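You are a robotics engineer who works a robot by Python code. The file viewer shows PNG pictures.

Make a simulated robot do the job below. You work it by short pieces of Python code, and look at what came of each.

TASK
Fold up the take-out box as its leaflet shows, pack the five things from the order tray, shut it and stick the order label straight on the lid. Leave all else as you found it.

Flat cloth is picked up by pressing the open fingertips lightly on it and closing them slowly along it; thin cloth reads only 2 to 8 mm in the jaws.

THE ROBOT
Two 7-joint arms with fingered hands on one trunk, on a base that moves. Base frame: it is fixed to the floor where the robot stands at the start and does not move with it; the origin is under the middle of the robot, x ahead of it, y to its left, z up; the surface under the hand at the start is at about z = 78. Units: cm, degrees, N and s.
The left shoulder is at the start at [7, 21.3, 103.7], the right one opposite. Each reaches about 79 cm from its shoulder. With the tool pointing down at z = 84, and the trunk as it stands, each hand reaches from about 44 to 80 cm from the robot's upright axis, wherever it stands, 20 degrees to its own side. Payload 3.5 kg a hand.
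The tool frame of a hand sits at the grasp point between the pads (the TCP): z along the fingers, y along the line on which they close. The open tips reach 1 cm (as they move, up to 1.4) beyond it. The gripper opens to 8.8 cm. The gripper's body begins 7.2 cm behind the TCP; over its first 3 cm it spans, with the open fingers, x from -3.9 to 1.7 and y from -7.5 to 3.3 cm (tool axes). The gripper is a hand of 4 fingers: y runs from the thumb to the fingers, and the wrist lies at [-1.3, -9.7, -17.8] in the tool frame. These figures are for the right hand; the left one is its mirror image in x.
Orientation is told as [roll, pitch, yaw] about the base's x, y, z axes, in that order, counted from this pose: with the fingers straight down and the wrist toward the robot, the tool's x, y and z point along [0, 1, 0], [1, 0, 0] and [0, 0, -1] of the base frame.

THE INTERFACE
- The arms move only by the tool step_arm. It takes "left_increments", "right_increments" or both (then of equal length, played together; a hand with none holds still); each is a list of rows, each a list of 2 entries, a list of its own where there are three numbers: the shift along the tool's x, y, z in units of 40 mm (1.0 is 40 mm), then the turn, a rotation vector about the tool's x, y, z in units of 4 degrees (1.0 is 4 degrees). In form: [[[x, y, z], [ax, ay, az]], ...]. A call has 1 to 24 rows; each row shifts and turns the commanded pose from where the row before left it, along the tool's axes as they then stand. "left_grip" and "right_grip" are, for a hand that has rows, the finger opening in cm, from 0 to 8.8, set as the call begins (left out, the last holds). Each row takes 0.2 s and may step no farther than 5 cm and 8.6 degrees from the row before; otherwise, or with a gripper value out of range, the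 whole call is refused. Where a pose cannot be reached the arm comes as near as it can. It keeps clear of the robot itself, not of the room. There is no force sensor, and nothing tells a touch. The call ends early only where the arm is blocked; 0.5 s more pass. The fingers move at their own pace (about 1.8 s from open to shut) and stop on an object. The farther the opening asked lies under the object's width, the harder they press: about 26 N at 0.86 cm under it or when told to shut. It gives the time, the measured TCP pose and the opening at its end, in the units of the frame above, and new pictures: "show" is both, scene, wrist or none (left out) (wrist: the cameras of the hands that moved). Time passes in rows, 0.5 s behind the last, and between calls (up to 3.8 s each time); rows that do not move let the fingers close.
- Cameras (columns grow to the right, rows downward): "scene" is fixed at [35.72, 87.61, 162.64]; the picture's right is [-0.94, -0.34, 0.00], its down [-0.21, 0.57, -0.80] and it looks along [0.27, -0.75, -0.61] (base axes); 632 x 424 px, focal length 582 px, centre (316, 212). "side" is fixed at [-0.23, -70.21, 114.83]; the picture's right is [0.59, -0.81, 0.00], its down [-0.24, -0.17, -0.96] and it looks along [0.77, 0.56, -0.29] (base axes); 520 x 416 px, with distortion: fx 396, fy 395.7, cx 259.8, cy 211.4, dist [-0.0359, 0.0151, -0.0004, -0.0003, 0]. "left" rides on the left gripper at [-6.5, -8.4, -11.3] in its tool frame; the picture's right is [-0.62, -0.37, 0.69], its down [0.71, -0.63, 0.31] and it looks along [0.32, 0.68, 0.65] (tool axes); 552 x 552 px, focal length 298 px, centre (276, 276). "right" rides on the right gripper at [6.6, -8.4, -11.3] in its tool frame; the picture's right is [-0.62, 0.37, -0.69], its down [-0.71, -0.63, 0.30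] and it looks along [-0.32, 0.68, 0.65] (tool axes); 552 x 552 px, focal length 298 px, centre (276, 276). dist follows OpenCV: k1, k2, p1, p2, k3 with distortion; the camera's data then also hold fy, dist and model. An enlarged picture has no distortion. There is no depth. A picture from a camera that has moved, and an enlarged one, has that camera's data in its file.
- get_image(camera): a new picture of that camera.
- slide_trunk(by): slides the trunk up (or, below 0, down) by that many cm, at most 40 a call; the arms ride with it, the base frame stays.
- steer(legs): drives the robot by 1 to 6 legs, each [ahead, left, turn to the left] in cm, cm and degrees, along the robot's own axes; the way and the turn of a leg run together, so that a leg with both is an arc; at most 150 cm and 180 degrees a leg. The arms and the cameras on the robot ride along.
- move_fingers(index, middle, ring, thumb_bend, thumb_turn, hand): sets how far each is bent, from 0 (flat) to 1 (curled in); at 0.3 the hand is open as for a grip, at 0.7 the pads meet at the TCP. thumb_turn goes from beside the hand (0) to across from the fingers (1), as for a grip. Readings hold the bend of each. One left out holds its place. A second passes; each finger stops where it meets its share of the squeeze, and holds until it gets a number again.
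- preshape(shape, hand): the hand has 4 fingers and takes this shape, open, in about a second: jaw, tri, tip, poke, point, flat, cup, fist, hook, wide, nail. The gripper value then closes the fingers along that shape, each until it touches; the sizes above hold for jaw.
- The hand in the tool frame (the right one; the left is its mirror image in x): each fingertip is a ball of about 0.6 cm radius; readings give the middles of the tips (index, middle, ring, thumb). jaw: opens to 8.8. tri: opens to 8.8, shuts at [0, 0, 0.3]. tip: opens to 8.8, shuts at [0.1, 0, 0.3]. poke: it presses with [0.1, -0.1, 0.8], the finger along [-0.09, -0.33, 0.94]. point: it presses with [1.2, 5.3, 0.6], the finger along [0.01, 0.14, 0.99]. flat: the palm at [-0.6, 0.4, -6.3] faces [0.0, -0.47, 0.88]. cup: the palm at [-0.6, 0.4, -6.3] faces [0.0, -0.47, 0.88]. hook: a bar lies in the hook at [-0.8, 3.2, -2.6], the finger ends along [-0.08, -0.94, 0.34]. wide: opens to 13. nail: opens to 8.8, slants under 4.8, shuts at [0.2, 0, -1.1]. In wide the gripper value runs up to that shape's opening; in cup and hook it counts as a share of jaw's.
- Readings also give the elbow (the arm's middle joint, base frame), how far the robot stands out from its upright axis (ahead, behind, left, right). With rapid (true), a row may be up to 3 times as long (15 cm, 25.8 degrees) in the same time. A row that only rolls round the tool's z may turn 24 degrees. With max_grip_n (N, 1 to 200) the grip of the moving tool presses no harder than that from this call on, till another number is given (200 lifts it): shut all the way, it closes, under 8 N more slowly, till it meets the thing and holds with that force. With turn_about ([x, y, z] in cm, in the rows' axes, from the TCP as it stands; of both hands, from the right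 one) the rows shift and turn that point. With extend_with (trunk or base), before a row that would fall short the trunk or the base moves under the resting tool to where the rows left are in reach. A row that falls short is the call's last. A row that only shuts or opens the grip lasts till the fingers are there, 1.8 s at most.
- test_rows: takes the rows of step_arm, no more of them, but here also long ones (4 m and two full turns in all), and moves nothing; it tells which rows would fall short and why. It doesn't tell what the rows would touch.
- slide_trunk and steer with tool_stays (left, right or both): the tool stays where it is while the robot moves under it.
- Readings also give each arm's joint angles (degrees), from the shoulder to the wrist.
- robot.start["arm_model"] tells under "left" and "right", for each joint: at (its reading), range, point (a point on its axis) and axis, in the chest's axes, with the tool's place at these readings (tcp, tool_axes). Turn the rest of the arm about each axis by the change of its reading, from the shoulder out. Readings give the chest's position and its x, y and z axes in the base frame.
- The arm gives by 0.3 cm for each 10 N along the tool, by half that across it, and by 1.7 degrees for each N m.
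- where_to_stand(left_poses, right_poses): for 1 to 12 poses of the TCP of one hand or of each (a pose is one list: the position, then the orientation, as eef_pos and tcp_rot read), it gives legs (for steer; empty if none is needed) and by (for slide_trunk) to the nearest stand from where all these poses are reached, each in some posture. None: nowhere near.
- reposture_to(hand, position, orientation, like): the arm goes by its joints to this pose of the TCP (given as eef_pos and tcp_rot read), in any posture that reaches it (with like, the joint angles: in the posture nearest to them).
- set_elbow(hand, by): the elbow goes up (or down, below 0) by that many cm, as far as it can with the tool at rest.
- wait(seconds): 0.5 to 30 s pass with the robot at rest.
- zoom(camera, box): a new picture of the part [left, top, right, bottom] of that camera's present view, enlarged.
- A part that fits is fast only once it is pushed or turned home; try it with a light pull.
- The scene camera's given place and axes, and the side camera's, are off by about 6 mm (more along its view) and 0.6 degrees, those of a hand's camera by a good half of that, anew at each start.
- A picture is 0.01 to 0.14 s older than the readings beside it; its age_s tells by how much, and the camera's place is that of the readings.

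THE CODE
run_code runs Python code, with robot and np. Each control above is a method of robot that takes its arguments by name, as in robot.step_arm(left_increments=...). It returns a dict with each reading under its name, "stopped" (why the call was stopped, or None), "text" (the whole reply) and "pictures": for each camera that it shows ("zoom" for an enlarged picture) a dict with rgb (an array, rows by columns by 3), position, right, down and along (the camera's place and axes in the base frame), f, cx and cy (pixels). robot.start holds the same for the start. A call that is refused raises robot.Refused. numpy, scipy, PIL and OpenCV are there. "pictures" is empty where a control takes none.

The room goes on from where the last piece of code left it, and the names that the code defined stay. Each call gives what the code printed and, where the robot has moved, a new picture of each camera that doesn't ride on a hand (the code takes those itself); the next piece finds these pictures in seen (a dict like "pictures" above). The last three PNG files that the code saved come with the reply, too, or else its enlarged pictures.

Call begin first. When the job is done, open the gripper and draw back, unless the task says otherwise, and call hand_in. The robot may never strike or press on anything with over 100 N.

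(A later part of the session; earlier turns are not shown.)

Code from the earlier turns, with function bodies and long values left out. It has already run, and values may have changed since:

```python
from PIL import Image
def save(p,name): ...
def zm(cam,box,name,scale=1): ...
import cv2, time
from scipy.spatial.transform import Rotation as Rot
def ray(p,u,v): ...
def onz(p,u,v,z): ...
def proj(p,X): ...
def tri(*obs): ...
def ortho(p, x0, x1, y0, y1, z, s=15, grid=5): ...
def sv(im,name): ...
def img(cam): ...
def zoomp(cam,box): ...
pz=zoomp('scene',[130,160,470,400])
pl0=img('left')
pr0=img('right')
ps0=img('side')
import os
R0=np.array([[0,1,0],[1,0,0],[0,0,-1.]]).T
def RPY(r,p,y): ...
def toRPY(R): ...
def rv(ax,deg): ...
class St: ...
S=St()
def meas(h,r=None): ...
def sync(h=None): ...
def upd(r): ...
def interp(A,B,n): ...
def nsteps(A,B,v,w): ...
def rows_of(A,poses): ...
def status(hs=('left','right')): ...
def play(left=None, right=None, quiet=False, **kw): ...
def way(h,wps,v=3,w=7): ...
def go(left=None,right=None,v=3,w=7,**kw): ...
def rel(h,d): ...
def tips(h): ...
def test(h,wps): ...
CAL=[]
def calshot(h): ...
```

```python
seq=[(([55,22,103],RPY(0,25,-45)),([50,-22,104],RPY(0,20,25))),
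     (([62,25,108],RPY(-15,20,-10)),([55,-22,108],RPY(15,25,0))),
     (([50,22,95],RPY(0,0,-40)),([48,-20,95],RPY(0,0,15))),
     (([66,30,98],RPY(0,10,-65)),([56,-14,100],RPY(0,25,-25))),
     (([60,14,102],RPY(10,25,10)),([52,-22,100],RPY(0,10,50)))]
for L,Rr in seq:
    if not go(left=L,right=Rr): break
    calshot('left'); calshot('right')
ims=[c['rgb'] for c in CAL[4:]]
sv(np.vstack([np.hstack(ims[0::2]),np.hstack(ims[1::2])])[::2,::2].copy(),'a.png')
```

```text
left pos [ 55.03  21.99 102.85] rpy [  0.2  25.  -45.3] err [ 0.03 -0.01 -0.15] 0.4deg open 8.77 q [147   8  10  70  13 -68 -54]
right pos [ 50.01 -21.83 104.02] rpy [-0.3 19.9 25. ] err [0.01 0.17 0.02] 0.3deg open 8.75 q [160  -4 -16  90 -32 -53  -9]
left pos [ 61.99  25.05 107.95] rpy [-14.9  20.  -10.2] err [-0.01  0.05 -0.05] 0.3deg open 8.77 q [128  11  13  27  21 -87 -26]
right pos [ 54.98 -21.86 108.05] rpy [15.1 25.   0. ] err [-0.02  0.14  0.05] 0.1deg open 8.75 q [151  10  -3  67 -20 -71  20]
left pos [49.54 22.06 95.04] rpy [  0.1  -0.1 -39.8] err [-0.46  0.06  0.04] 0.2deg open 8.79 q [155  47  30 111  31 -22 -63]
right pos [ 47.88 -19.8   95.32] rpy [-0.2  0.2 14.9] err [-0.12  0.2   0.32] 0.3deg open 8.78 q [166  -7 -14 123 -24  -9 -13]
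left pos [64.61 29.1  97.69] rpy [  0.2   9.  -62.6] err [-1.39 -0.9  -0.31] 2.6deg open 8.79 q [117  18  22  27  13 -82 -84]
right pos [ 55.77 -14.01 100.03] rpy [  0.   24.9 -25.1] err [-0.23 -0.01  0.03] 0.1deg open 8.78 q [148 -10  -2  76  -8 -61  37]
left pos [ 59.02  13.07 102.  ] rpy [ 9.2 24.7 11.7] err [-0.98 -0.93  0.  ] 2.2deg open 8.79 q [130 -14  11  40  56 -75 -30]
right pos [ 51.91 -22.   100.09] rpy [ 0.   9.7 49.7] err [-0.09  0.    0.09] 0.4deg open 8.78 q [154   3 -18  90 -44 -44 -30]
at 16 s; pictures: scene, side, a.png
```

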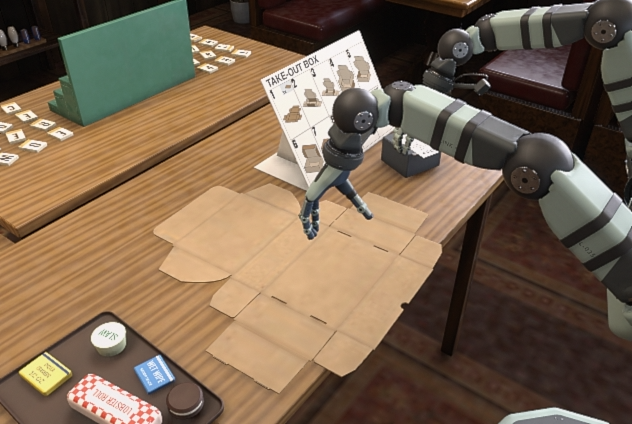

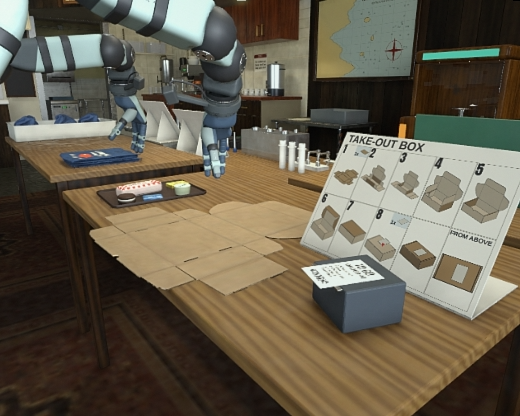

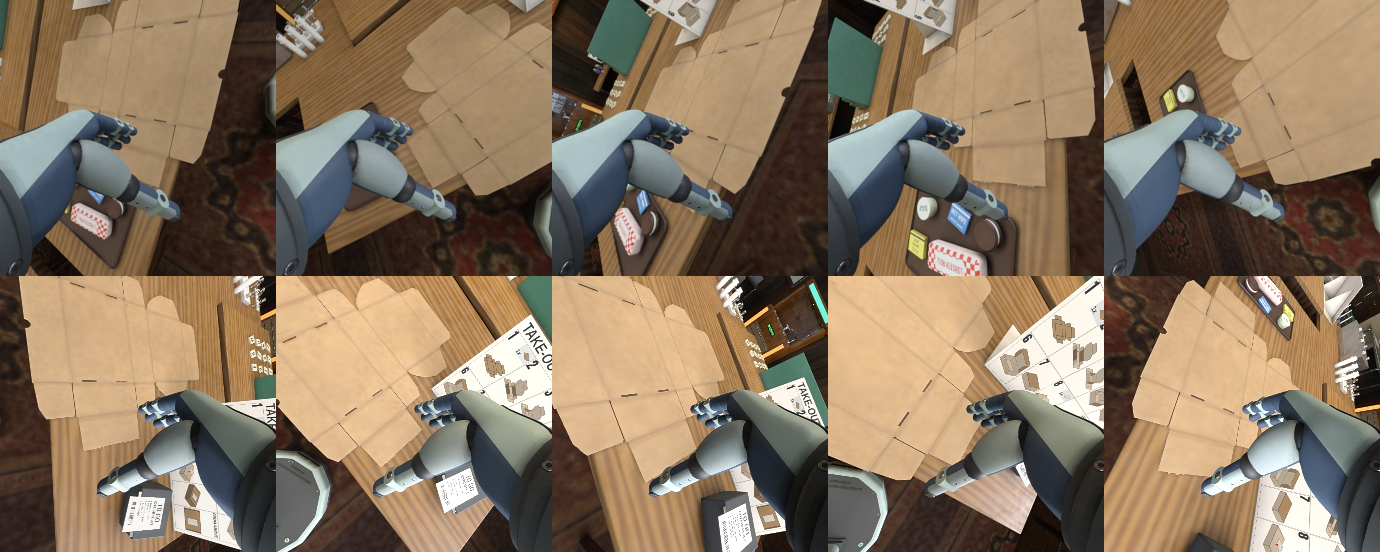

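```python
print([k for k in S.r.keys()])
STD=('time_s','left_','right_','trunk travel','robot x','stands out','chest','left joints','right joints')
def extra(r):
    return [l for l in r['text'].split('\n') if l.strip() and not l.startswith(STD)]
print(extra(S.r))
def ortho_patch(p,c,z,half,s=15):
    return ortho(p,c[0]-half,c[0]+half,c[1]-half,c[1]+half,z,s,0)
def px2xy(u,v,x1=100,y1=45,s=15): return np.array([x1-v/s,y1-u/s])
feat=[px2xy(*a) for a in [(477,440),(444,577),(842,528),(808,666),(485,375),(422,639),(862,467),(800,732),(365,346),(300,610),(985,495),(920,759),(581,795),(232,326),(176,568),(385,255),(1004,404),(520,258),(885,344),(468,30),(1033,167),(278,703),(900,850),(588,10),(936,90)]]
feat+= [np.array([64.3,-29.0]),np.array([48.0,-25.5])]
psz=zoomp('side',[80,190,300,310]); psz['hand']='side'; pz['hand']='scene'
views=CAL+[psz]
obs=[]
for fi,c in enumerate(feat):
    T=ortho_patch(pz,c,78.2,1.8+(0.6 if fi<4 else 0)).astype('float32')
    obs.append((fi,-1,proj(pz,[c[0],c[1],78.2])[0]))
    for vi,p in enumerate(views):
        uv=proj(p,[c[0],c[1],78.2])[0]
        if not(10<uv[0]<p['rgb'].shape[1]-10 and 10<uv[1]<p['rgb'].shape[0]-10): continue
        I=ortho_patch(p,c+[0.8,-1],78.2,4.4).astype('float32')
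        hp=lambda A:(lambda g:cv2.GaussianBlur(g,(0,0),1.5)-cv2.GaussianBlur(g,(0,0),12))(A.mean(2))
        m=cv2.matchTemplate(hp(I),hp(T),cv2.TM_CCOEFF_NORMED); _,mx,_,(a,b)=cv2.minMaxLoc(m)
        if mx<0.6: continue
        half=T.shape[0]/30; h0=1.8+(0.6 if fi<4 else 0)
        xy=np.array([c[0]+0.8+4.4-b/15-h0,c[1]-1+4.4-a/15-h0])
        obs.append((fi,vi,proj(p,[xy[0],xy[1],78.2])[0]))
print(len(obs))
from scipy.optimize import least_squares
names=['left','right','scene','side']
def corr(p,d):
    M=np.array([p['right'],p['down'],p['along']]).T
    q=dict(p); q['position']=np.array(p['position'])+M@d[:3]; M2=M@Rot.from_rotvec(np.radians(d[3:])).as_matrix()
    q['right'],q['down'],q['along']=M2.T; return q
allv=views+[pz]
def res(x):
    D=x[:24].reshape(4,6); z=x[24]; X=x[25:].reshape(-1,2)
    Q=[corr(p,D[names.index(p['hand'])]) for p in allv]
    e=[(proj(Q[vi],[X[fi,0],X[fi,1],z])[0]-uv)/1.0 for fi,vi,uv in obs]
    sg=np.array([[.3]*3+[.35]*3]*2+[[.6,.6,1,.6,.6,.6]]*2)
    return np.concatenate([np.ravel(e),(D/sg).ravel()])
x0=np.concatenate([np.zeros(24),[78.2],np.ravel(feat)])
sol=least_squares(res,x0,loss='soft_l1'); 
e=res(sol.x)[:2*len(obs)].reshape(-1,2); print(np.median(np.linalg.norm(e,axis=1)),np.percentile(np.linalg.norm(e,axis=1),90))
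print(sol.x[:24].reshape(4,6),sol.x[24]); print(sol.x[25:].reshape(-1,2))
for vi in range(-1,len(views)):
    k=[i for i,o in enumerate(obs) if o[1]==vi]; print(vi,len(k),np.median(e[k],axis=0) if k else '',np.median(np.linalg.norm(e[k],axis=1)) if k else '')
```

```text
['stopped', 'text', 'time_s', 'left_eef_pos', 'left_tcp_rot', 'left_opening', 'left_shape', 'left_bend', 'left_fingertips', 'left_joint angles', 'left_elbow', 'right_eef_pos', 'right_tcp_rot', 'right_opening', 'right_shape', 'right_bend', 'right_fingertips', 'right_joint angles', 'right_elbow', "left joints allow a turn about the tool's z of", "right joints allow a turn about the tool's z of", 'trunk travel left (down, up)', 'robot x, y, heading', 'stands out', 'chest position', 'chest axes', 'pictures']
[]
261
0.6733698813141816 1.2752633026016826
[[ 0.02  0.2   0.14 -0.21  0.22  0.03]
 [ 0.16 -0.1  -0.39 -0.5  -0.27 -0.19]
 [-0.55 -0.28  0.13  0.22  0.1  -0.4 ]
 [ 0.01  0.22 -0.11 -0.35  0.06 -0.  ]] 78.06438303994923
[[ 71.32  12.27]
 [ 62.15  14.41]
 [ 65.54 -12.45]
 [ 56.28 -10.24]
 [ 75.67  11.7 ]
 [ 57.95  15.84]
 [ 69.62 -13.86]
 [ 51.81  -9.82]
 [ 77.6   19.87]
 [ 59.86  24.14]
 [ 67.8  -22.14]
 [ 50.06 -17.85]
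 [ 47.51   4.96]
 [ 78.87  28.79]
 [ 62.64  32.46]
 [ 83.64  18.52]
 [ 73.87 -23.37]
 [ 83.49   9.37]
 [ 77.87 -15.33]
 [ 98.71  13.06]
 [ 89.76 -25.07]
 [ 53.6   25.54]
 [ 43.97 -16.63]
 [100.1    4.97]
 [ 94.88 -18.59]
 [ 65.13 -30.62]
 [ 48.63 -27.31]]
-1 27 [0.01 0.02] 0.3089441289263118
0 15 [-0.16 -0.38] 0.6286735190325726
1 8 [0.27 0.47] 0.5732136327838278
2 15 [-0.16 -0.11] 0.3230881311974104
3 12 [-0.34  0.01] 0.48547127005265533
4 15 [-0.99 -0.79] 1.4198842729844123
5 16 [ 0.05 -0.72] 0.7902029017335842
6 17 [0.4  0.91] 1.0740408799418395
7 20 [-0.82  0.55] 1.019387883414923
8 16 [0.58 0.62] 1.0109845615016715
9 18 [0.77 0.1 ] 0.8554909573495679
10 17 [0.03 0.4 ] 0.5368988971438453
11 11 [ 0.66 -0.01] 0.6733698813141816
12 10 [ 0.33 -0.6 ] 0.6886237890087485
13 21 [-0.18 -0.09] 0.34963826868114045
14 23 [-0.03  0.1 ] 0.40204453488129543
at 16 s; pictures: 040_zoom.png
```

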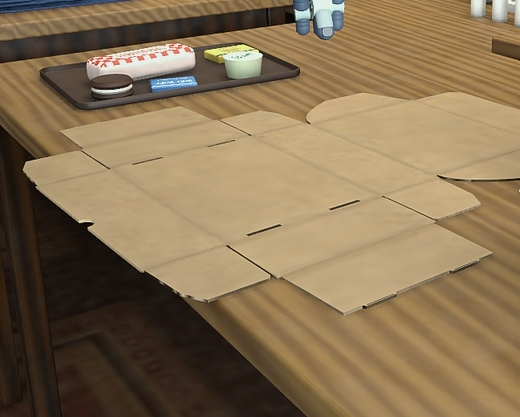

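```python
DC={n:sol.x[:24].reshape(4,6)[i] for i,n in enumerate(names)}
def img(cam):
    p=corr(robot.get_image(camera=cam)['pictures'][cam],DC[cam]); p['cam']=cam; return p
def zoomp(cam,box):
    p=corr(robot.zoom(camera=cam,box=[int(b) for b in box])['pictures']['zoom'],DC[cam]); p['cam']=cam; return p
def Rz(a): return rv([0,0,1],a)
class Fr:
    def __init__(s,x,y,yaw,z=0): s.o=np.array([x,y,z],float); s.yaw=yaw; s.R=Rz(yaw)
    def w(s,P): return np.array(P,float)@s.R.T+s.o
    def l(s,P): return (np.array(P,float)-s.o)@s.R
    def pose(s,P,R): return (s.w(P),s.R@R)
def inF(p,F):
    q=dict(p); q['position']=F.l(p['position'])
    for k in ('right','down','along'): q[k]=F.R.T@np.array(p[k])
    return q
B=Fr(63.82,1.0,-13.27)
X=sol.x[25:].reshape(-1,2); print(B.l(np.c_[X,np.zeros(len(X))])[:,:2])
pzc=corr(pz,DC['scene'])
sv(ortho(inF(pzc,B),-20,46,-33,33,78.06,s=18,grid=2),'a.png')
sv(ortho(inF(corr(robot.start['pictures']['scene'],DC['scene']),B),-30,70,-75,75,77.9,s=8,grid=10),'b.png')
sv(ortho(inF(corr(ps0,DC['side']),B),-30,70,-75,95,77.9,s=7,grid=10),'c.png')
```

```text
[[  4.71  12.69]
 [ -4.7   12.67]
 [  4.76 -12.7 ]
 [ -4.76 -12.67]
 [  9.08  13.14]
 [ -9.12  13.09]
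 [  9.06 -13.13]
 [ -9.2  -13.28]
 [  9.08  21.52]
 [ -9.17  21.61]
 [  9.18 -21.61]
 [ -9.06 -21.51]
 [-16.78   0.11]
 [  8.27  30.51]
 [ -8.37  30.35]
 [ 15.27  21.6 ]
 [ 15.37 -21.41]
 [ 17.22  12.66]
 [ 17.42 -12.67]
 [ 31.19  19.74]
 [ 31.24 -19.42]
 [-15.58  21.54]
 [-15.28 -21.72]
 [ 34.4   12.19]
 [ 34.73 -11.93]
 [  8.53 -30.48]
 [ -8.29 -31.04]]
at 16 s; pictures: a.png, b.png, c.png
```

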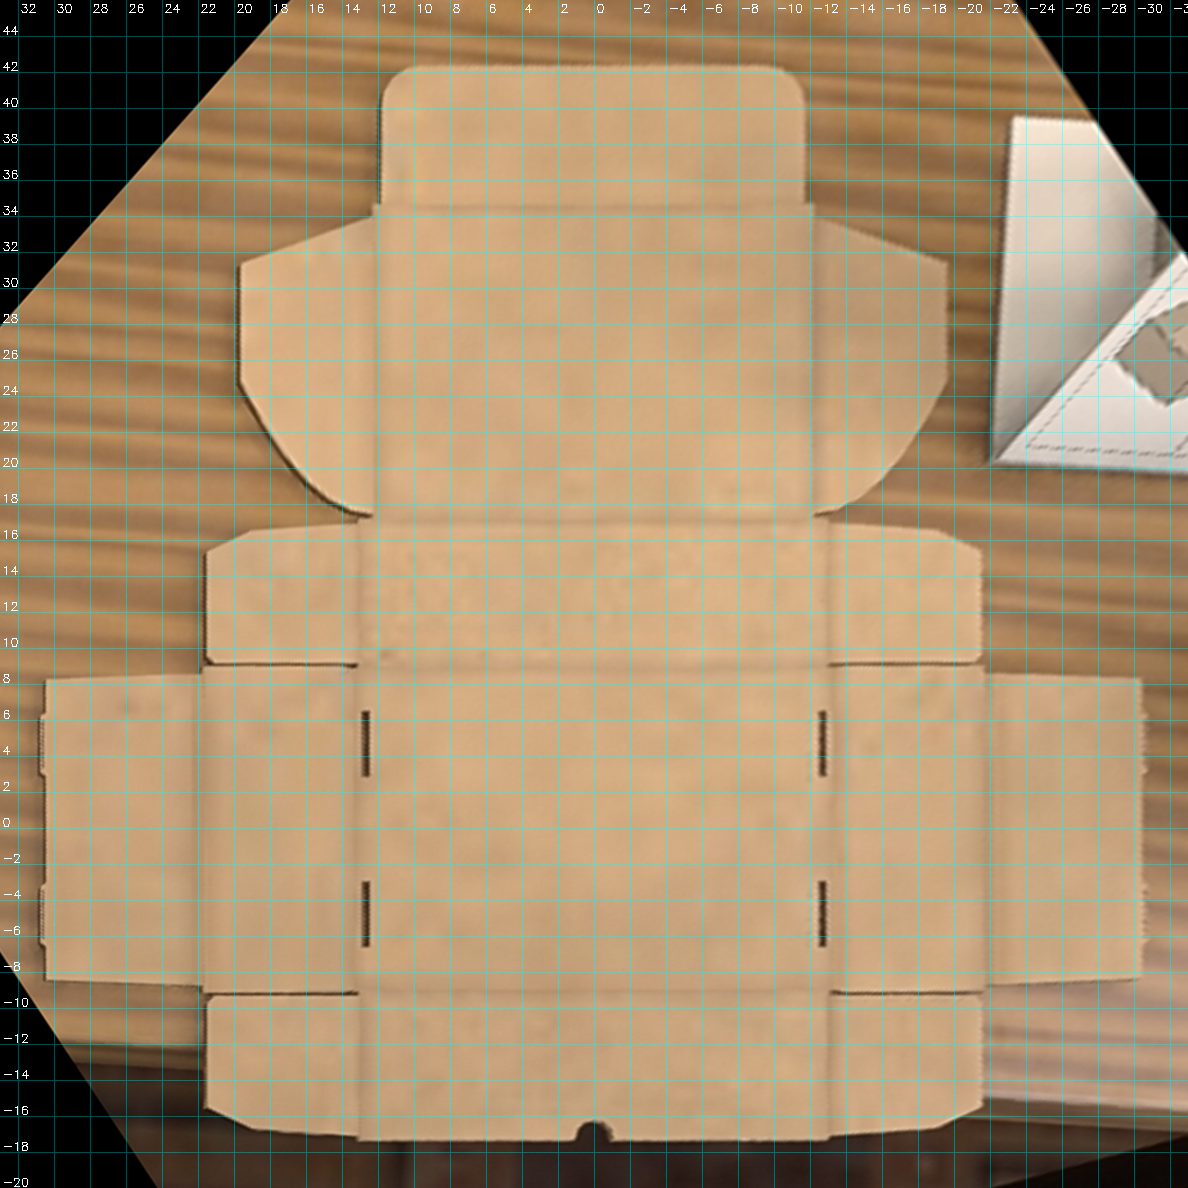

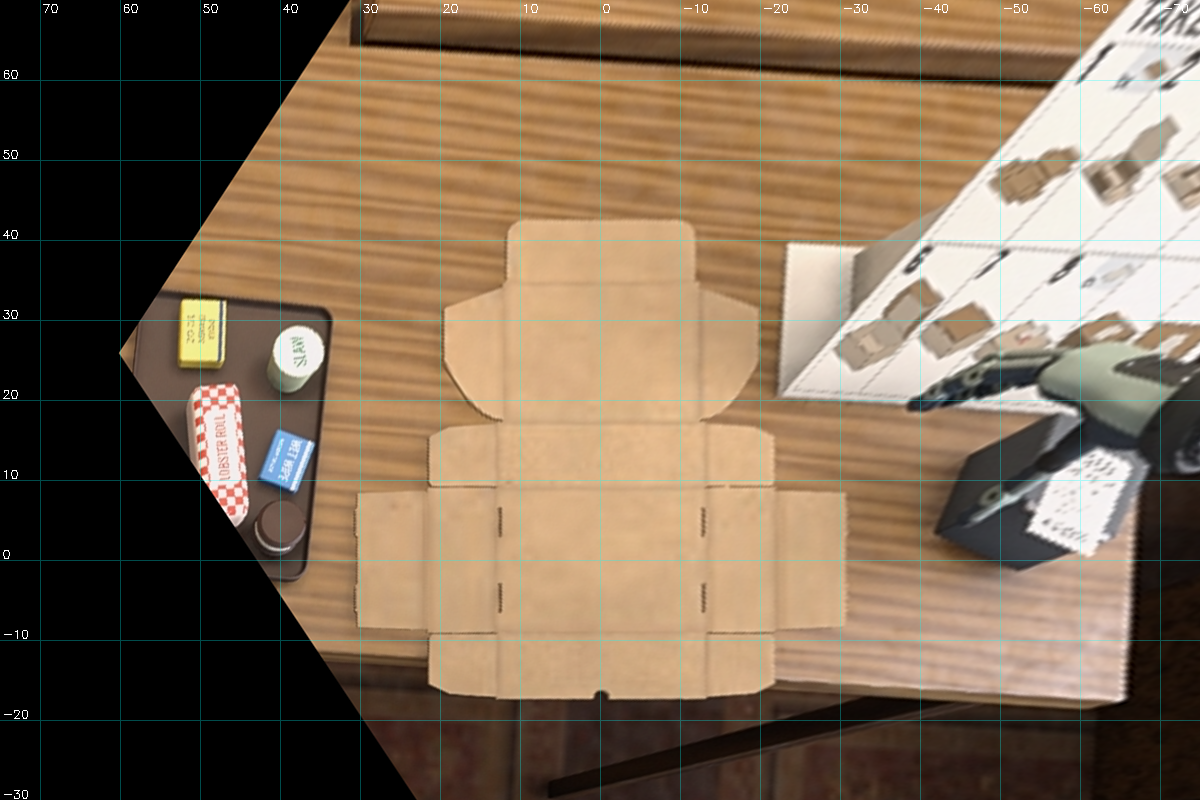

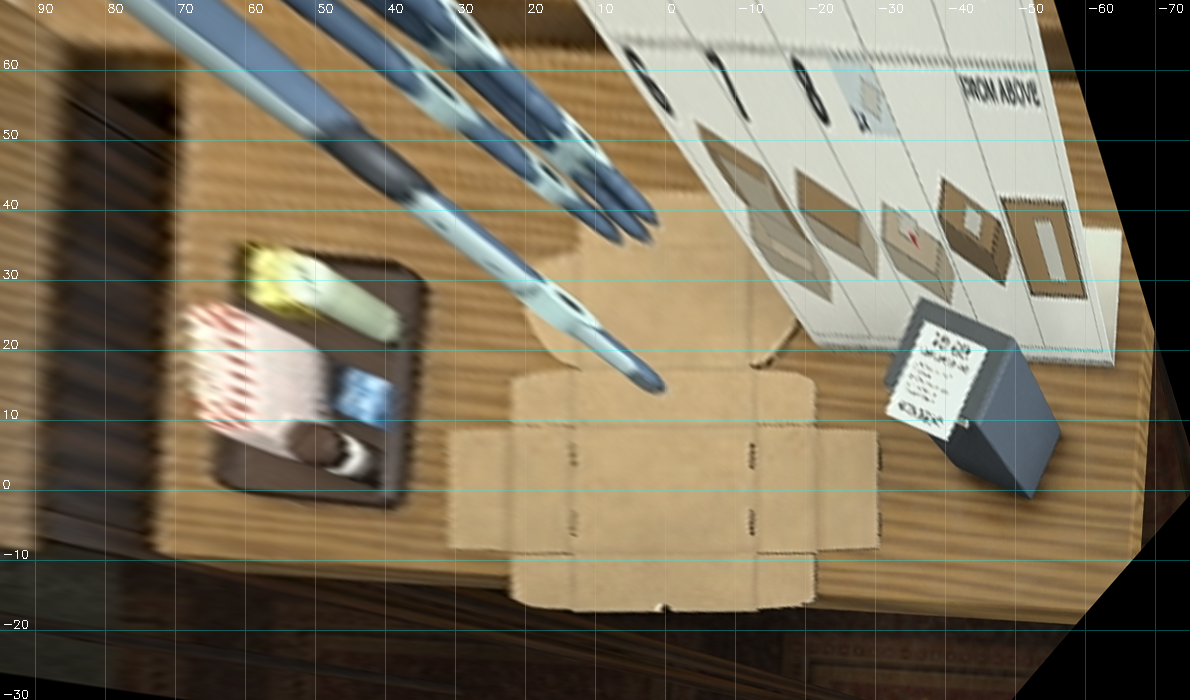

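```python
def play(left=None,right=None,quiet=False,**kw):
    n=max(len(left or []),len(right or []))
    P={}
    for h,l in (('left',left),('right',right)):
        if l: P[h]=list(l)+[l[-1]]*(n-len(l))
    for i in range(0,n,24):
        a=dict(kw)
        for h in P: a[h+'_increments']=rows_of(S.cmd[h],P[h][i:i+24])
        r=upd(robot.step_arm(**a))
        for h in P: S.cmd[h]=P[h][min(i+23,n-1)]
        ex=extra(r)
        if r['stopped'] or ex:
            print('STOPPED:',r['stopped'],ex); status(P.keys())
            for h in P: sync(h)
            return False
    if not quiet: status(P.keys())
    return True
sync()
go(left=([50,22,102],RPY(0,0,-10)),right=([50,-22,102],RPY(0,0,10)))
def base(): return np.array(S.r['robot x, y, heading'],float)
def drive(x,y,hd,**kw):
    b=base(); d=Rz(-b[2])@np.array([x-b[0],y-b[1],0]); legs=[]
    if np.hypot(d[0],d[1])>0.3: legs.append([float(d[0]),float(d[1]),0])
    if abs(hd-b[2])>0.5: legs.append([0,0,float(hd-b[2])])
    if legs:
        r=upd(robot.steer(legs=legs,**kw)); print('base',base(),r['stopped'],extra(r)); sync()
t=B.w([-60,0,0]); drive(t[0],t[1],B.yaw)
status()
FK_DATA=[]
for b in [0,0.15,0.3,0.45,0.6,0.75,0.9,1.0]:
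    r=upd(robot.move_fingers(index=b,middle=b,ring=b,thumb_bend=0,thumb_turn=0,hand='right')); FK_DATA.append((r['right_bend'],r['right_fingertips'])); print(FK_DATA[-1])
for tb,tt in [(0,0.33),(0,0.66),(0,1),(0.15,1),(0.3,1),(0.5,1),(0.7,1),(0.85,1),(1,1),(0.5,0.5),(0.5,0),(1,0)]:
    r=upd(robot.move_fingers(index=0,middle=0,ring=0,thumb_bend=tb,thumb_turn=tt,hand='right')); FK_DATA.append((r['right_bend'],r['right_fingertips'])); print(FK_DATA[-1])
```

```text
left pos [ 49.71  22.14 102.12] rpy [ -0.1  -0.1 -10.1] err [-0.29  0.14  0.12] 0.2deg open 8.79 q [160  41  41 111  52 -17 -33]
right pos [ 49.91 -21.83 102.14] rpy [-0.2  0.3 10.2] err [-0.09  0.17  0.14] 0.4deg open 8.78 q [170  -9 -19 112 -28 -22  -5]
base [  5.48  14.76 -13.2 ] None []
left pos [ 59.28  24.68 102.08] rpy [ -0.2  -0.2 -23.5] err [0. 0. 0.] 0.0deg open 8.79 q [160  41  41 111  52 -17 -33]
right pos [ 49.26 -18.02 102.17] rpy [-0.4  0.2 -3.1] err [0. 0. 0.] 0.0deg open 8.78 q [169  -9 -19 112 -28 -22  -5]
([0.01, 0.0, 0.0, 0.06, 0.42], [[1.01, 8.0, -2.04], [-0.86, 8.9, -1.64], [-2.74, 8.26, -1.97], [6.87, -5.78, -3.38]])
([0.14, 0.15, 0.15, 0.01, 0.03], [[0.82, 6.69, -0.66], [-0.99, 7.04, -0.29], [-2.49, 6.71, -0.79], [8.96, -3.81, -7.4]])
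([0.31, 0.3, 0.3, 0.0, 0.05], [[0.41, 4.65, 0.3], [-0.91, 4.97, 0.3], [-2.29, 4.97, 0.0], [8.99, -3.92, -7.47]])
([0.36, 0.45, 0.45, 0.0, 0.05], [[0.6, 4.24, 0.39], [-0.89, 3.29, 0.5], [-2.26, 3.39, 0.03], [8.99, -3.92, -7.47]])
([0.59, 0.6, 0.6, 0.0, 0.05], [[0.48, 1.84, 0.37], [-0.88, 1.7, 0.39], [-2.33, 1.82, 0.0], [8.99, -3.92, -7.47]])
([0.75, 0.75, 0.75, 0.0, 0.05], [[0.44, -0.4, -0.29], [-0.79, -0.3, -0.53], [-2.16, -0.28, -0.71], [8.99, -3.92, -7.47]])
([0.82, 0.86, 0.86, 0.0, 0.05], [[0.32, -1.26, -1.65], [-0.86, -1.23, -2.49], [-2.02, -1.55, -2.8], [8.99, -3.92, -7.47]])
([0.91, 0.98, 0.97, 0.0, 0.05], [[0.34, -1.33, -3.47], [-0.78, -0.92, -4.53], [-2.02, -1.12, -4.94], [9.06, -3.89, -7.56]])
([0.72, 0.76, 0.78, 0.0, 0.32], [[0.52, 1.11, -0.78], [-0.85, 0.71, -1.43], [-2.18, 0.21, -1.87], [7.48, -5.53, -4.11]])
([0.31, 0.34, 0.38, 0.0, 0.66], [[0.73, 5.32, -0.38], [-0.91, 4.73, -0.14], [-2.36, 4.33, -0.46], [4.28, -6.57, -1.55]])
([0.0, 0.11, 0.09, 0.04, 0.97], [[0.99, 8.05, -2.09], [-0.89, 7.61, -0.89], [-2.7, 7.4, -1.44], [0.2, -6.52, -0.52]])
([0.0, 0.0, 0.01, 0.22, 0.98], [[0.99, 8.05, -2.09], [-0.87, 8.9, -1.59], [-2.83, 8.23, -2.02], [0.05, -6.09, -0.38]])
([0.0, 0.0, 0.01, 0.32, 1.0], [[0.99, 8.05, -2.09], [-0.87, 8.9, -1.59], [-2.83, 8.23, -2.02], [0.01, -5.1, 0.0]])
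([0.0, 0.0, 0.01, 0.32, 1.0], [[0.99, 8.05, -2.09], [-0.87, 8.9, -1.59], [-2.83, 8.23, -2.02], [-0.23, -3.85, 0.3]])
([0.0, 0.0, 0.01, 0.32, 1.0], [[0.99, 8.05, -2.09], [-0.87, 8.9, -1.59], [-2.83, 8.23, -2.02], [-0.06, -1.44, 0.43]])
([0.0, 0.0, 0.01, 0.79, 0.92], [[0.99, 8.05, -2.09], [-0.87, 8.9, -1.59], [-2.83, 8.23, -2.02], [0.25, 0.28, 0.17]])
([0.0, 0.0, 0.01, 1.0, 0.48], [[0.99, 8.05, -2.09], [-0.87, 8.9, -1.59], [-2.83, 8.23, -2.02], [1.65, 3.07, -2.85]])
([0.0, 0.0, 0.01, 0.36, 0.35], [[0.99, 8.05, -2.09], [-0.87, 8.9, -1.59], [-2.83, 8.23, -2.02], [5.27, -1.32, -1.24]])
([0.0, 0.0, 0.01, 0.4, 0.1], [[0.99, 8.05, -2.09], [-0.87, 8.9, -1.59], [-2.83, 8.23, -2.02], [8.35, -0.53, -5.89]])
([0.0, 0.0, 0.01, 1.0, 0.19], [[0.99, 8.05, -2.09], [-0.87, 8.9, -1.59], [-2.83, 8.23, -2.02], [3.47, 3.58, -4.5]])
at 45 s; pictures: scene, side
```

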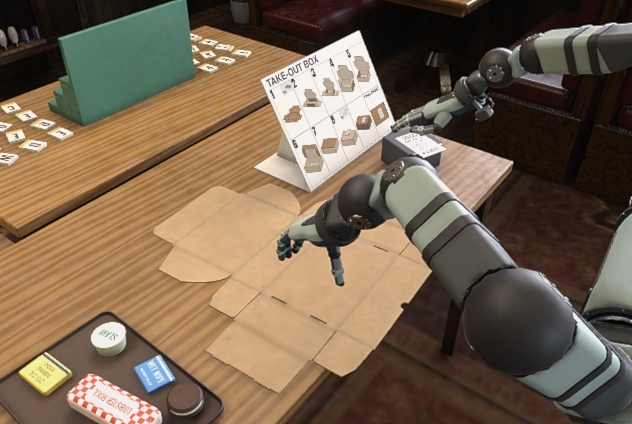

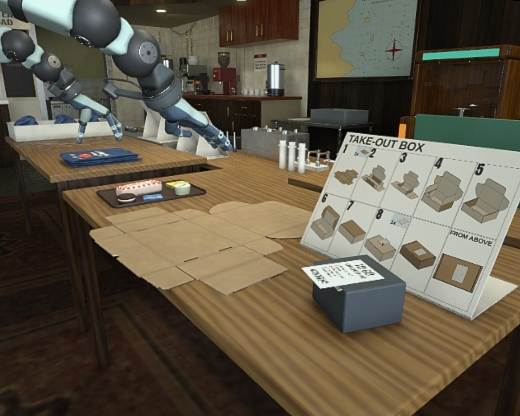

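```python
def shape(s,h):
    r=upd(robot.preshape(shape=s,hand=h)); r=upd(robot.wait(seconds=1.0)); return r
def hold(h,n=3,**kw): return play(**{h:[S.cmd[h]]*n},quiet=True,**kw)
shape('jaw','right')
go(right=([42,-36,104],RPY(0,0,-51)))
def toolview(p,h,axes,rng,off=0,s=16):
    # orthographic resample on a tool plane. axes: (u axis, v axis) as tool vectors (u to the right, v down)
    P,R=meas(h); u=R@np.array(axes[0],float); v=R@np.array(axes[1],float); n=np.cross(u,v)
    us=np.arange(rng[0],rng[1],1/s); vs=np.arange(rng[2],rng[3],1/s); U,V=np.meshgrid(us,vs)
    uv=proj(p,P+n*off+U.reshape(-1,1)*u+V.reshape(-1,1)*v).astype('float32')
    im=cv2.remap(np.ascontiguousarray(p['rgb']),uv[:,0].reshape(U.shape)-.5,uv[:,1].reshape(U.shape)-.5,cv2.INTER_CUBIC); ov=im.copy()
    for a in range(int(np.ceil(rng[0]/2))*2,int(rng[1]),2):
        c=int((a-rng[0])*s); cv2.line(ov,(c,0),(c,im.shape[0]),(255,255,0),1); [cv2.putText(I,str(a),(c+1,10),0,0.35,(255,255,255),1) for I in (im,ov)]
    for a in range(int(np.ceil(rng[2]/2))*2,int(rng[3]),2):
        c=int((a-rng[2])*s); cv2.line(ov,(0,c),(im.shape[1],c),(255,255,0),1); [cv2.putText(I,str(a),(1,c-1),0,0.35,(255,255,255),1) for I in (im,ov)]
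    return cv2.addWeighted(ov,0.3,im,0.7,0)
def look(cam,X,rad):
    p0=BASEP[cam] if cam in BASEP else img(cam)
    uv=proj(p0,X)[0]; d=(np.array(X)-p0['position'])@p0['along']; r=rad*p0['f']/d
    H,W=p0['rgb'].shape[:2]; rx=r*W/H
    rx=min(rx,W/2); r=min(r,H/2)
    cx=np.clip(uv[0],rx,W-rx); cy=np.clip(uv[1],r,H-r)
    return zoomp(cam,[cx-rx,cy-r,cx+rx,cy+r])
BASEP={'scene':img('scene'),'side':img('side')}
P,R=meas('right')
p=look('side',P+R@[0,-4,-11],17)
sv(toolview(p,'right',([0,1,0],[0,0,1]),(-22,12,-28,4),s=24),'a.png')
out=[]
for s_ in ['poke','point','nail','flat','hook','fist']:
    shape(s_,'right'); print(s_,S.r['right_fingertips'],S.r['right_bend'],S.r['right_opening'])
    p=look('side',P+R@[0,1,-4],10); out.append(toolview(p,'right',([0,1,0],[0,0,1]),(-10,12,-13,3),s=20))
sv(np.vstack([np.hstack(out[:3]),np.hstack(out[3:])]),'b.png')
```

```text
right pos [ 41.75 -36.36 103.66] rpy [  0.3   0.4 -51.1] err [-0.25 -0.36 -0.34] 0.5deg open 8.7 q [166  -6 -37 108 -10 -27  15]
poke [[0.26, -0.01, 0.31], [-0.78, -0.21, -3.99], [-2.21, -0.64, -4.64], [0.45, -0.33, -3.42]] [0.71, 0.93, 0.95, 1.0, 1.0] 0.01
point [[1.1, 4.83, 0.25], [-0.81, -0.61, -4.82], [-2.18, -0.95, -5.24], [1.51, 2.62, -2.27]] [0.29, 1.0, 1.0, 0.98, 0.87] 0.01
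nail [[0.06, 4.93, 0.2], [-0.82, -0.33, -4.05], [-2.08, -0.65, -4.74], [0.09, -5.02, 0.06]] [0.31, 0.93, 0.95, 0.34, 0.98] 7.7
flat [[1.01, 8.11, -2.11], [-0.93, 8.89, -1.61], [-2.76, 8.22, -2.0], [3.44, 4.82, -3.91]] [0.0, 0.0, 0.0, 0.32, 0.0] 0.01
hook [[0.65, 2.82, -1.29], [-0.83, 3.08, -0.91], [-2.37, 2.62, -1.32], [4.21, 4.0, -3.47]] [0.6, 0.52, 0.58, 0.76, 0.14] 4.01
fist [[0.49, -0.53, -4.82], [-0.81, -0.65, -4.79], [-2.02, -0.8, -5.33], [1.77, 1.51, -1.67]] [1.0, 1.0, 1.0, 0.86, 0.85] 0.01
at 63 s; pictures: scene, side, a.png, b.png
```

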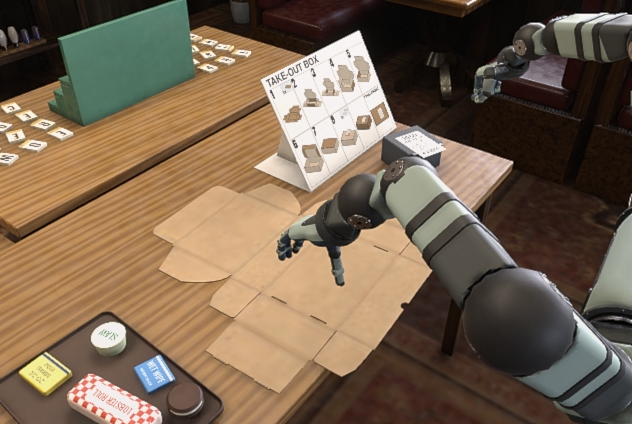

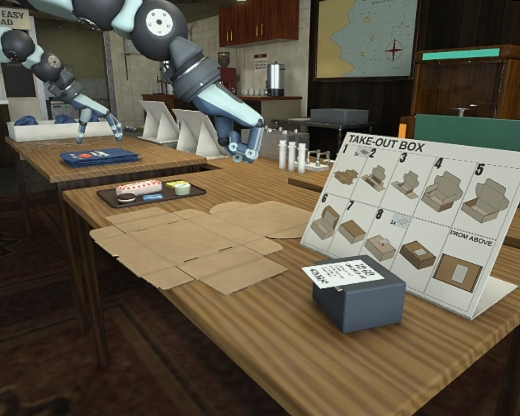

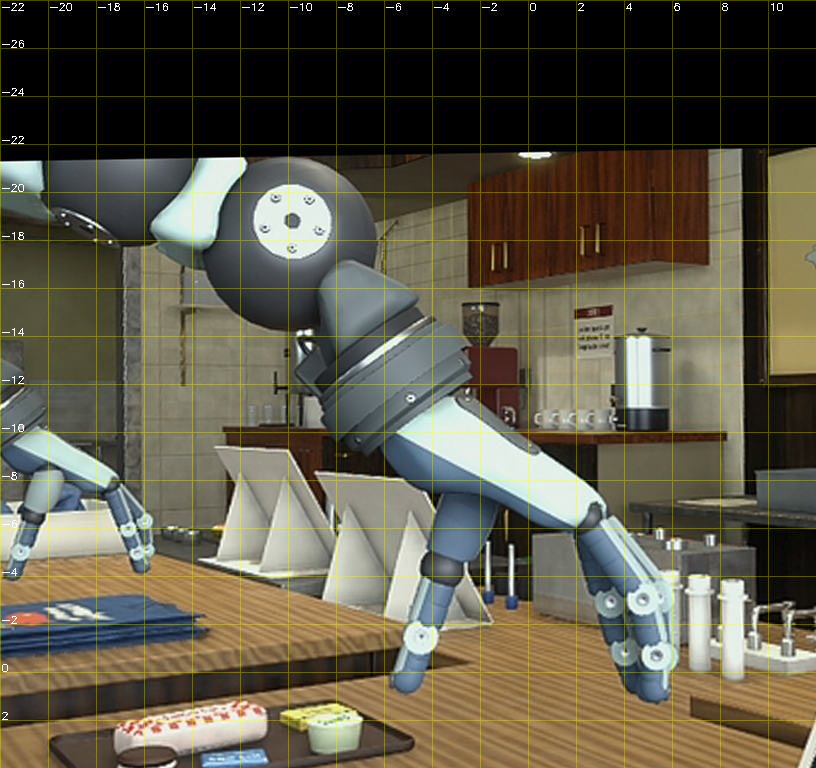

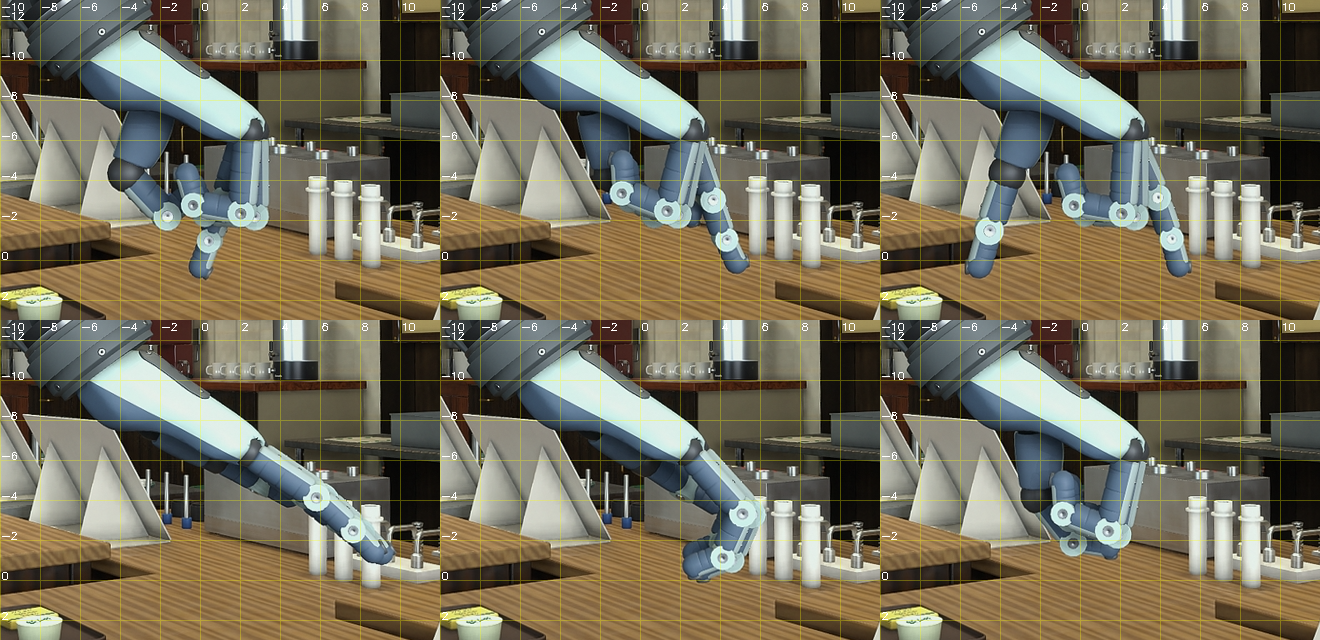

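```python
ZT=77.87  # table top (estimate)
ZH=77.97  # mid plane of board
def mir(P,s): return [(x,y*s) for x,y in P]
PAN={'floor':(None,None,None,[(-9.05,-13.35),(9.05,-13.35),(9.05,13.35),(-9.05,13.35)]),
 'front':('floor',(-9.05,0),(0,1),[(-9.05,-13.1),(-9.05,13.1),(-17.3,13.1),(-17.3,-13.1)]),
 'back':('floor',(9.05,0),(0,-1),[(9.05,-13.1),(17.2,-13.1),(17.2,13.1),(9.05,13.1)]),
 'lid':('back',(17.2,0),(0,-1),[(17.2,-12.2),(34.55,-12.2),(34.55,12.2),(17.2,12.2)]),
 'tuck':('lid',(34.55,0),(0,-1),[(34.55,-11.8),(40.5,-11.8),(41.8,-11.2),(42.35,-10),(42.35,10),(41.8,11.2),(40.5,11.8),(34.55,11.8)])}
for n,s in (('L',1),('R',-1)):
    PAN['f'+n]=('front',(0,13.1*s),(s,0),mir([(-9.25,13.1),(-9.25,21.2),(-9.6,21.6),(-15.5,21.6),(-16.7,19),(-17.1,13.1)],s))
    PAN['b'+n]=('back',(0,13.1*s),(s,0),mir([(9.25,13.1),(9.25,21.2),(9.6,21.6),(15.35,21.6),(16.55,19),(16.95,13.1)],s))
    PAN['w'+n]=('lid',(0,12.2*s),(s,0),mir([(17.4,12.2),(17.8,14),(19.4,16),(21.8,17.8),(24.9,19.6),(31.3,19.6),(33.95,12.2)],s))
    PAN['o'+n]=('floor',(0,13.35*s),(s,0),mir([(-9.05,13.35),(9.05,13.35),(9.05,21.7),(-9.05,21.7)],s))
    PAN['t'+n]=('o'+n,(0,21.7*s),(s,0),mir([(-8.7,21.7),(8.7,21.7),(8.7,22.37),(-8.7,22.37)],s))
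    PAN['i'+n]=('t'+n,(0,22.37*s),(s,0),mir([(-8.65,22.37),(8.65,22.37),(8.3,30.42),(6.4,30.42),(6.3,30.8),(3.2,30.8),(3.1,30.42),(-3.1,30.42),(-3.2,30.8),(-6.3,30.8),(-6.4,30.42),(-8.3,30.42)],s))
ANG={k:0. for k in PAN if k!='floor'}
def panT(k,A):
    par,c,ax,_=PAN[k]
    if par is None: return np.eye(3),np.array([0,0,ZH])
    Rp,tp=panT(par,A); Rl=rv([ax[0],ax[1],0],A[k]); c=np.array([c[0],c[1],0.])
    return Rp@Rl, tp+Rp@(c-Rl@c)
def pp(k,xy,A=None,off=0):
    # box-frame point on panel k (flat coords xy), off = toward the inside face
    R,t=panT(k,A or ANG); xy=np.atleast_2d(np.array(xy,float)); P=np.c_[xy,np.full(len(xy),off)]@R.T+t
    return P[0] if len(P)==1 else P
def AA(**kw): return {**ANG,**kw}
def overlay(p,A=None,F=None,scale=2,keys=None):
    F=F or B; im=cv2.resize(np.ascontiguousarray(p['rgb']),None,fx=scale,fy=scale,interpolation=cv2.INTER_CUBIC); ov=im.copy()
    for k in (keys or PAN):
        W=F.w(pp(k,PAN[k][3],A))
        if np.min((W-p['position'])@p['along'])<1: continue
        uv=proj(p,W)*scale
        cv2.polylines(ov,[np.round(uv*8).astype('int32')],True,(0,255,255),1,cv2.LINE_AA,3)
    return cv2.addWeighted(ov,0.6,im,0.4,0)
# ---- arm model
AM=robot.start['arm_model']
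def chest():
    return np.array(S.r['chest position'],float),np.array(S.r['chest axes'],float).T
def fk(h,q,ch=None,joints=False):
    m=AM[h]; R=np.eye(3); t=np.zeros(3); J=[]
    for i in range(7):
        a=np.array(m['axis'][i]); a=a/np.linalg.norm(a); c=np.array(m['point'][i]); J.append((R@c+t,R@a))
        Rl=Rot.from_rotvec(a*np.radians(q[i]-m['at'][i])).as_matrix(); t=t+R@(c-Rl@c); R=R@Rl
    cp,cR=ch or chest()
    P=cR@(R@np.array(m['tcp'])+t)+cp; RR=cR@R@np.array(m['tool_axes']).T
    if joints: return P,RR,[(cR@a+cp,cR@b) for a,b in J]
    return P,RR
for h in ('left','right'):
    P,R=fk(h,S.r[h+'_joint angles']); print(P,toRPY(R),meas(h)[0],S.r[h+'_tcp_rot'])
def ik(h,T,q0,ch=None,it=60,center=0.0):
    q=np.array(q0,float); rg=np.array(AM[h]['range'])+[3,-3]; mid=rg.mean(1); hw=(rg[:,1]-rg[:,0])/2
    for _ in range(it):
        P,R,J=fk(h,q,ch,True); e=np.r_[T[0]-P,20*Rot.from_matrix(T[1]@R.T).as_rotvec()]
        if np.linalg.norm(e)<0.02 and (center==0 or _>10): break
        Jm=np.array([np.r_[np.cross(a,P-c),20*a] for c,a in J]).T
        free=np.ones(7)
        for k in range(3):
            Jf=Jm*free; Ji=Jf.T@np.linalg.inv(Jf@Jf.T+1.0*np.eye(6)); dq=Ji@e
            if center: dq+=(np.eye(7)-Ji@Jf)@(-center*((q-mid)/hw)**5*free)
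            dq=np.degrees(dq); dq*=min(1,15/(np.abs(dq).max()+1e-9))
            bad=((q+dq<rg[:,0])|(q+dq>rg[:,1]))&(free>0)
            if not bad.any(): break
            free[bad]=0
        q=np.clip(q+dq,rg[:,0],rg[:,1])
    return q,np.linalg.norm(e)
def iks(h,T,ch=None,n=12):
    rg=np.array(AM[h]['range']); out=[]; rs=np.random.RandomState(0)
    for i in range(n):
        q,e=ik(h,T,rg[:,0]+(rg[:,1]-rg[:,0])*rs.uniform(.15,.85,7),ch,center=0.1)
        if e<0.3:
            J=fk(h,q,ch,True)[2]; out.append((q,J[3][0]))
    return out
# ---- hand model (spheres in the tool frame, right hand)
def seg(a,b,r,n=None):
    a=np.array(a,float);b=np.array(b,float); n=n or max(2,int(np.linalg.norm(b-a)/(0.8*r))+1)
    return [np.r_[a+(b-a)*t,r] for t in np.linspace(0,1,n)]
def finger_pts(m,tip,L=(3.7,2.3,1.55)):
    m=np.array(m,float); tip=np.array(tip,float); d=np.linalg.norm((tip-m)[1:]); best=None
    for b in np.radians(np.arange(0,112,2.)):
        a=np.array([0,b,1.75*b]); v=np.c_[np.cos(a),np.sin(a)]*np.array(L)[:,None]; e=abs(np.linalg.norm(v.sum(0))-d)
        if best is None or e<best[0]: best=(e,v)
    v=np.cumsum(best[1],0); th=np.arctan2(*(tip-m)[[2,1]])-np.arctan2(v[-1,1],v[-1,0]); Rm=np.array([[np.cos(th),-np.sin(th)],[np.sin(th),np.cos(th)]])
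    v=v@Rm.T; return [m]+[np.r_[m[0]+(tip[0]-m[0])*f,m[1:]+w] for f,w in zip((.5,.8),v[:2])]+[tip]
def hand_spheres(h,tp=None):
    tp=np.array(tp if tp is not None else S.r[h+'_fingertips'],float).copy()
    if h=='left': tp[:,0]*=-1
    o={}
    o['wrist']=[np.r_[-1.3,-9.7,-17.8,3.9]]
    ax=np.array([0,.605,.796]); e1=np.array([1.,0,0]); e2=np.cross(ax,e1)
    o['flange']=[np.r_[np.array([-1.3,-9.7,-17.8])+ax*d+2.7*(np.cos(a)*e1+np.sin(a)*e2),1.1] for d in (5.5,7.6) for a in np.linspace(0,2*np.pi,14,endpoint=False)]
    o['palm']=sum([seg([x,-4,-9.8],[x,2.2,-6.9],1.15) for x in (-2.7,-1,0.7)],[])
    o['cam']=[np.r_[6.6,-8.4,-11.3,1.6],np.r_[7.0,-9.3,-12.2,1.8]]+seg([6.6,-8.6,-11.8],[1.5,-8,-14],1.0)
    for i,(nm,m) in enumerate((('index',[0.7,2.5,-6.4]),('middle',[-0.85,2.9,-6.2]),('ring',[-2.4,2.6,-6.5]))):
        P=finger_pts(m,tp[i]); o[nm]=seg(P[0],P[1],.72)+seg(P[1],P[2],.7)+seg(P[2],P[3],.62)[:-1]; o[nm+'_tip']=[np.r_[tp[i],.6]]
    t=tp[3]; base_=np.array([0.3,-2.3,-7.6]); k=np.array([0.1,-3.6,-4.3])
    if t[0]>2.5: k=base_+(t-base_)*0.42+[0.8,-0.8,0]
    o['thumb']=seg(base_,k,1.1)+seg(k,t,.7)[:-1]; o['thumb_tip']=[np.r_[t,.6]]
    for k in o:
        o[k]=np.array(o[k])
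        if h=='left': o[k][:,0]*=-1
    return o
def dist_poly(Pl,poly):
    poly=np.array(poly,float); a=poly; b=np.roll(poly,-1,0); x=Pl[:,None,:2]
    t=np.clip(((x-a)*(b-a)).sum(2)/((b-a)**2).sum(1),0,1); d=np.linalg.norm(x-(a+t[...,None]*(b-a)),axis=2).min(1)
    ins=(((a[:,1]>x[...,1])!=(b[:,1]>x[...,1]))&(x[...,0]<(b[:,0]-a[:,0])*(x[...,1]-a[:,1])/(b[:,1]-a[:,1]+1e-12)+a[:,0])).sum(1)%2==1
    return np.hypot(np.where(ins,0,d),Pl[:,2])
TB=Fr(*B.w([-13.6,0,0])[:2],B.yaw-3.5)   # table edge frame
def clear(h,T,A=None,tp=None,F=None,thr=1.0,HS=None):
    F=F or B; HS=HS or hand_spheres(h,tp); out={}
    nm=sum([[k]*len(v) for k,v in HS.items()],[]); Sx=np.vstack(list(HS.values())); W=Sx[:,:3]@T[1].T+T[0]; L=F.l(W)
    for k in PAN:
        R,t=panT(k,A or ANG); d=dist_poly((L-t)@R,PAN[k][3])-Sx[:,3]-0.1
        for i in np.where(d<thr)[0]: out[(nm[i],k)]=min(out.get((nm[i],k),9),round(float(d[i]),2))
    Lt=TB.l(W); d=np.hypot(np.maximum(-Lt[:,0],0),np.maximum(Lt[:,2]-ZT,0))-Sx[:,3]
    for i in np.where(d<thr)[0]: out[(nm[i],'table')]=min(out.get((nm[i],'table'),9),round(float(d[i]),2))
    return out
def hh(TL,TR,tl=None,tr=None):
    a=np.vstack(list(hand_spheres('left',tl).values())); b=np.vstack(list(hand_spheres('right',tr).values()))
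    A_=a[:,:3]@TL[1].T+TL[0]; B_=b[:,:3]@TR[1].T+TR[0]
    return round(float((np.linalg.norm(A_[:,None]-B_[None],axis=2)-a[:,3:]-b[:,3]).min()),1)
def at(P,rpy,pt=(0,0,0),F=None):
    # pose that puts tool point pt at box-frame point P, with box-frame orientation rpy
    F=F or B; R=F.R@(RPY(*rpy) if np.ndim(rpy)==1 else rpy); return (F.w(P)-R@np.array(pt,float),R)
FLAT_R=np.array([[1.01,8.11,-2.11],[-0.93,8.89,-1.61],[-2.76,8.22,-2.0],[3.44,4.82,-3.91]])
for T,h in [(at([-15,-3,76.8],(0,-40,20),FLAT_R[1]),'right'),(at([-4,-3,83],(0,-20,20),FLAT_R[1]),'right'),(at([3,4,79],(0,0,-70)),'left')]:
    print(h); 
    for q,e in iks(h,T,n=8): print(np.round(q),B.l(e))
```

```text
[ 59.03  24.87 102.36] [ -0.2   -0.3  -23.44] [ 59.2   24.68 102.25] [-0.1, -0.2, -23.5]
[ 41.66 -36.14 103.99] [  0.24   0.24 -50.94] [ 41.71 -36.37 103.7 ] [0.1, 0.4, -50.8]
right
[  24.   37.   80.  123.  -73.   29. -169.] [-42.79 -36.49  80.41]
[  30.   36.   73.  123.  -78.   31. -168.] [-40.92 -36.15  81.08]
[  30.   36.   73.  123.  -78.   31. -167.] [-40.77 -36.12  81.14]
[  30.   36.   72.  123.  -79.   31. -167.] [-40.67 -36.09  81.18]
[  28.   36.   76.  123.  -76.   30. -168.] [-41.63 -36.3   80.82]
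right
[ 42.  35. 129. 126.  52.  66. -79.] [-34.41 -36.39  86.18]
[133. -13.  14. 127.   1.  53.  -1.] [-29.89 -13.61 120.95]
[133. -13.  14. 127.   1.  53.  -1.] [-29.89 -13.62 120.95]
[104.  31.  57. 127.  31.  56. -37.] [-26.8  -34.4  108.71]
[125.   8.  29. 127.  14.  54. -17.] [-27.15 -23.87 118.27]
[131.  -9.  17. 127.   4.  53.  -5.] [-29.15 -15.84 120.76]
left
[  92.   11.   81.   43.   53.  -28. -117.] [-23.19  24.19 104.18]
[106.  -4.  -0.  48. -43. -33. -35.] [-23.62  19.62 109.03]
[102.  -8. -16.  39. -58. -25. -19.] [-23.45  18.33 107.2 ]
[102.  11.  49.  55.  19. -38. -86.] [-23.6   24.88 108.09]
[108.   3.  20.  55. -18. -38. -56.] [-23.77  22.16 109.99]
[104.  -7. -12.  42. -54. -27. -23.] [-23.5   18.6  107.76]
at 63 s; pictures: none, as the robot has not moved
```

```python
shape('flat','right')
go(left=at([3.5,4,84],(0,0,-70)),right=at([-24,-14,92],(0,-15,15),FLAT_R[1]))
go(left=at([3.5,4,79.8],(0,0,-70)),v=1.5)
for z in [79.4,79.1,78.9,78.7,78.5]:
    go(left=at([3.5,4,z],(0,0,-70)),quiet=True)
    print(z,B.l(meas('left')[0]),S.r['left_tcp_rot'],'tipz',tips('left')[:,2],np.array(S.r['left_fingertips'])[[0,3]].ravel())
```

```text
STOPPED: None ["right hand out of reach, approached as far as the arm can: row 4 (row 4: the arm would meet the robot's body; short by 1.4 cm and 2.0 degrees)"]
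left pos [62.   18.   95.78] rpy [ -0.2   0.  -43.5] err [-6.14 13.91 11.78] 39.8deg open 8.79 q [144  36  43 103  36 -16 -48]
right pos [ 38.16 -27.77  99.36] rpy [  1.5  -4.1 -35.7] err [  9.11 -21.34  11.22] 38.7deg open 8.08 q [170 -20 -44 133 -32  -8   4]
left pos [68.57  3.9  79.85] rpy [  0.1   0.1 -83. ] err [ 0.43 -0.19  0.05] 0.3deg open 8.79 q [105   9  40  54   9 -41 -77]
79.4 [ 3.9   3.83 79.55] [0.1, 0.1, -83.0] tipz [79.3  79.31 79.55 79.44] [-0.48  4.93  0.24 -0.01 -4.98  0.12]
79.1 [ 3.89  3.91 79.23] [0.1, 0.1, -83.0] tipz [78.98 78.99 79.23 79.12] [-0.48  4.93  0.24 -0.01 -4.98  0.12]
78.9 [ 3.91  3.89 79.18] [0.2, -0.1, -83.1] tipz [78.95 78.96 79.2  79.05] [-0.48  4.93  0.24 -0.01 -4.98  0.12]
78.7 [ 3.87  3.93 79.28] [0.2, -0.4, -82.9] tipz [79.07 79.09 79.32 79.13] [-0.48  4.93  0.24 -0.01 -4.98  0.12]
78.5 [ 3.86  3.95 79.28] [0.4, -0.7, -83.1] tipz [79.1  79.12 79.36 79.1 ] [-0.48  4.93  0.24 -0.01 -4.98  0.12]
at 73 s; pictures: scene, side
```

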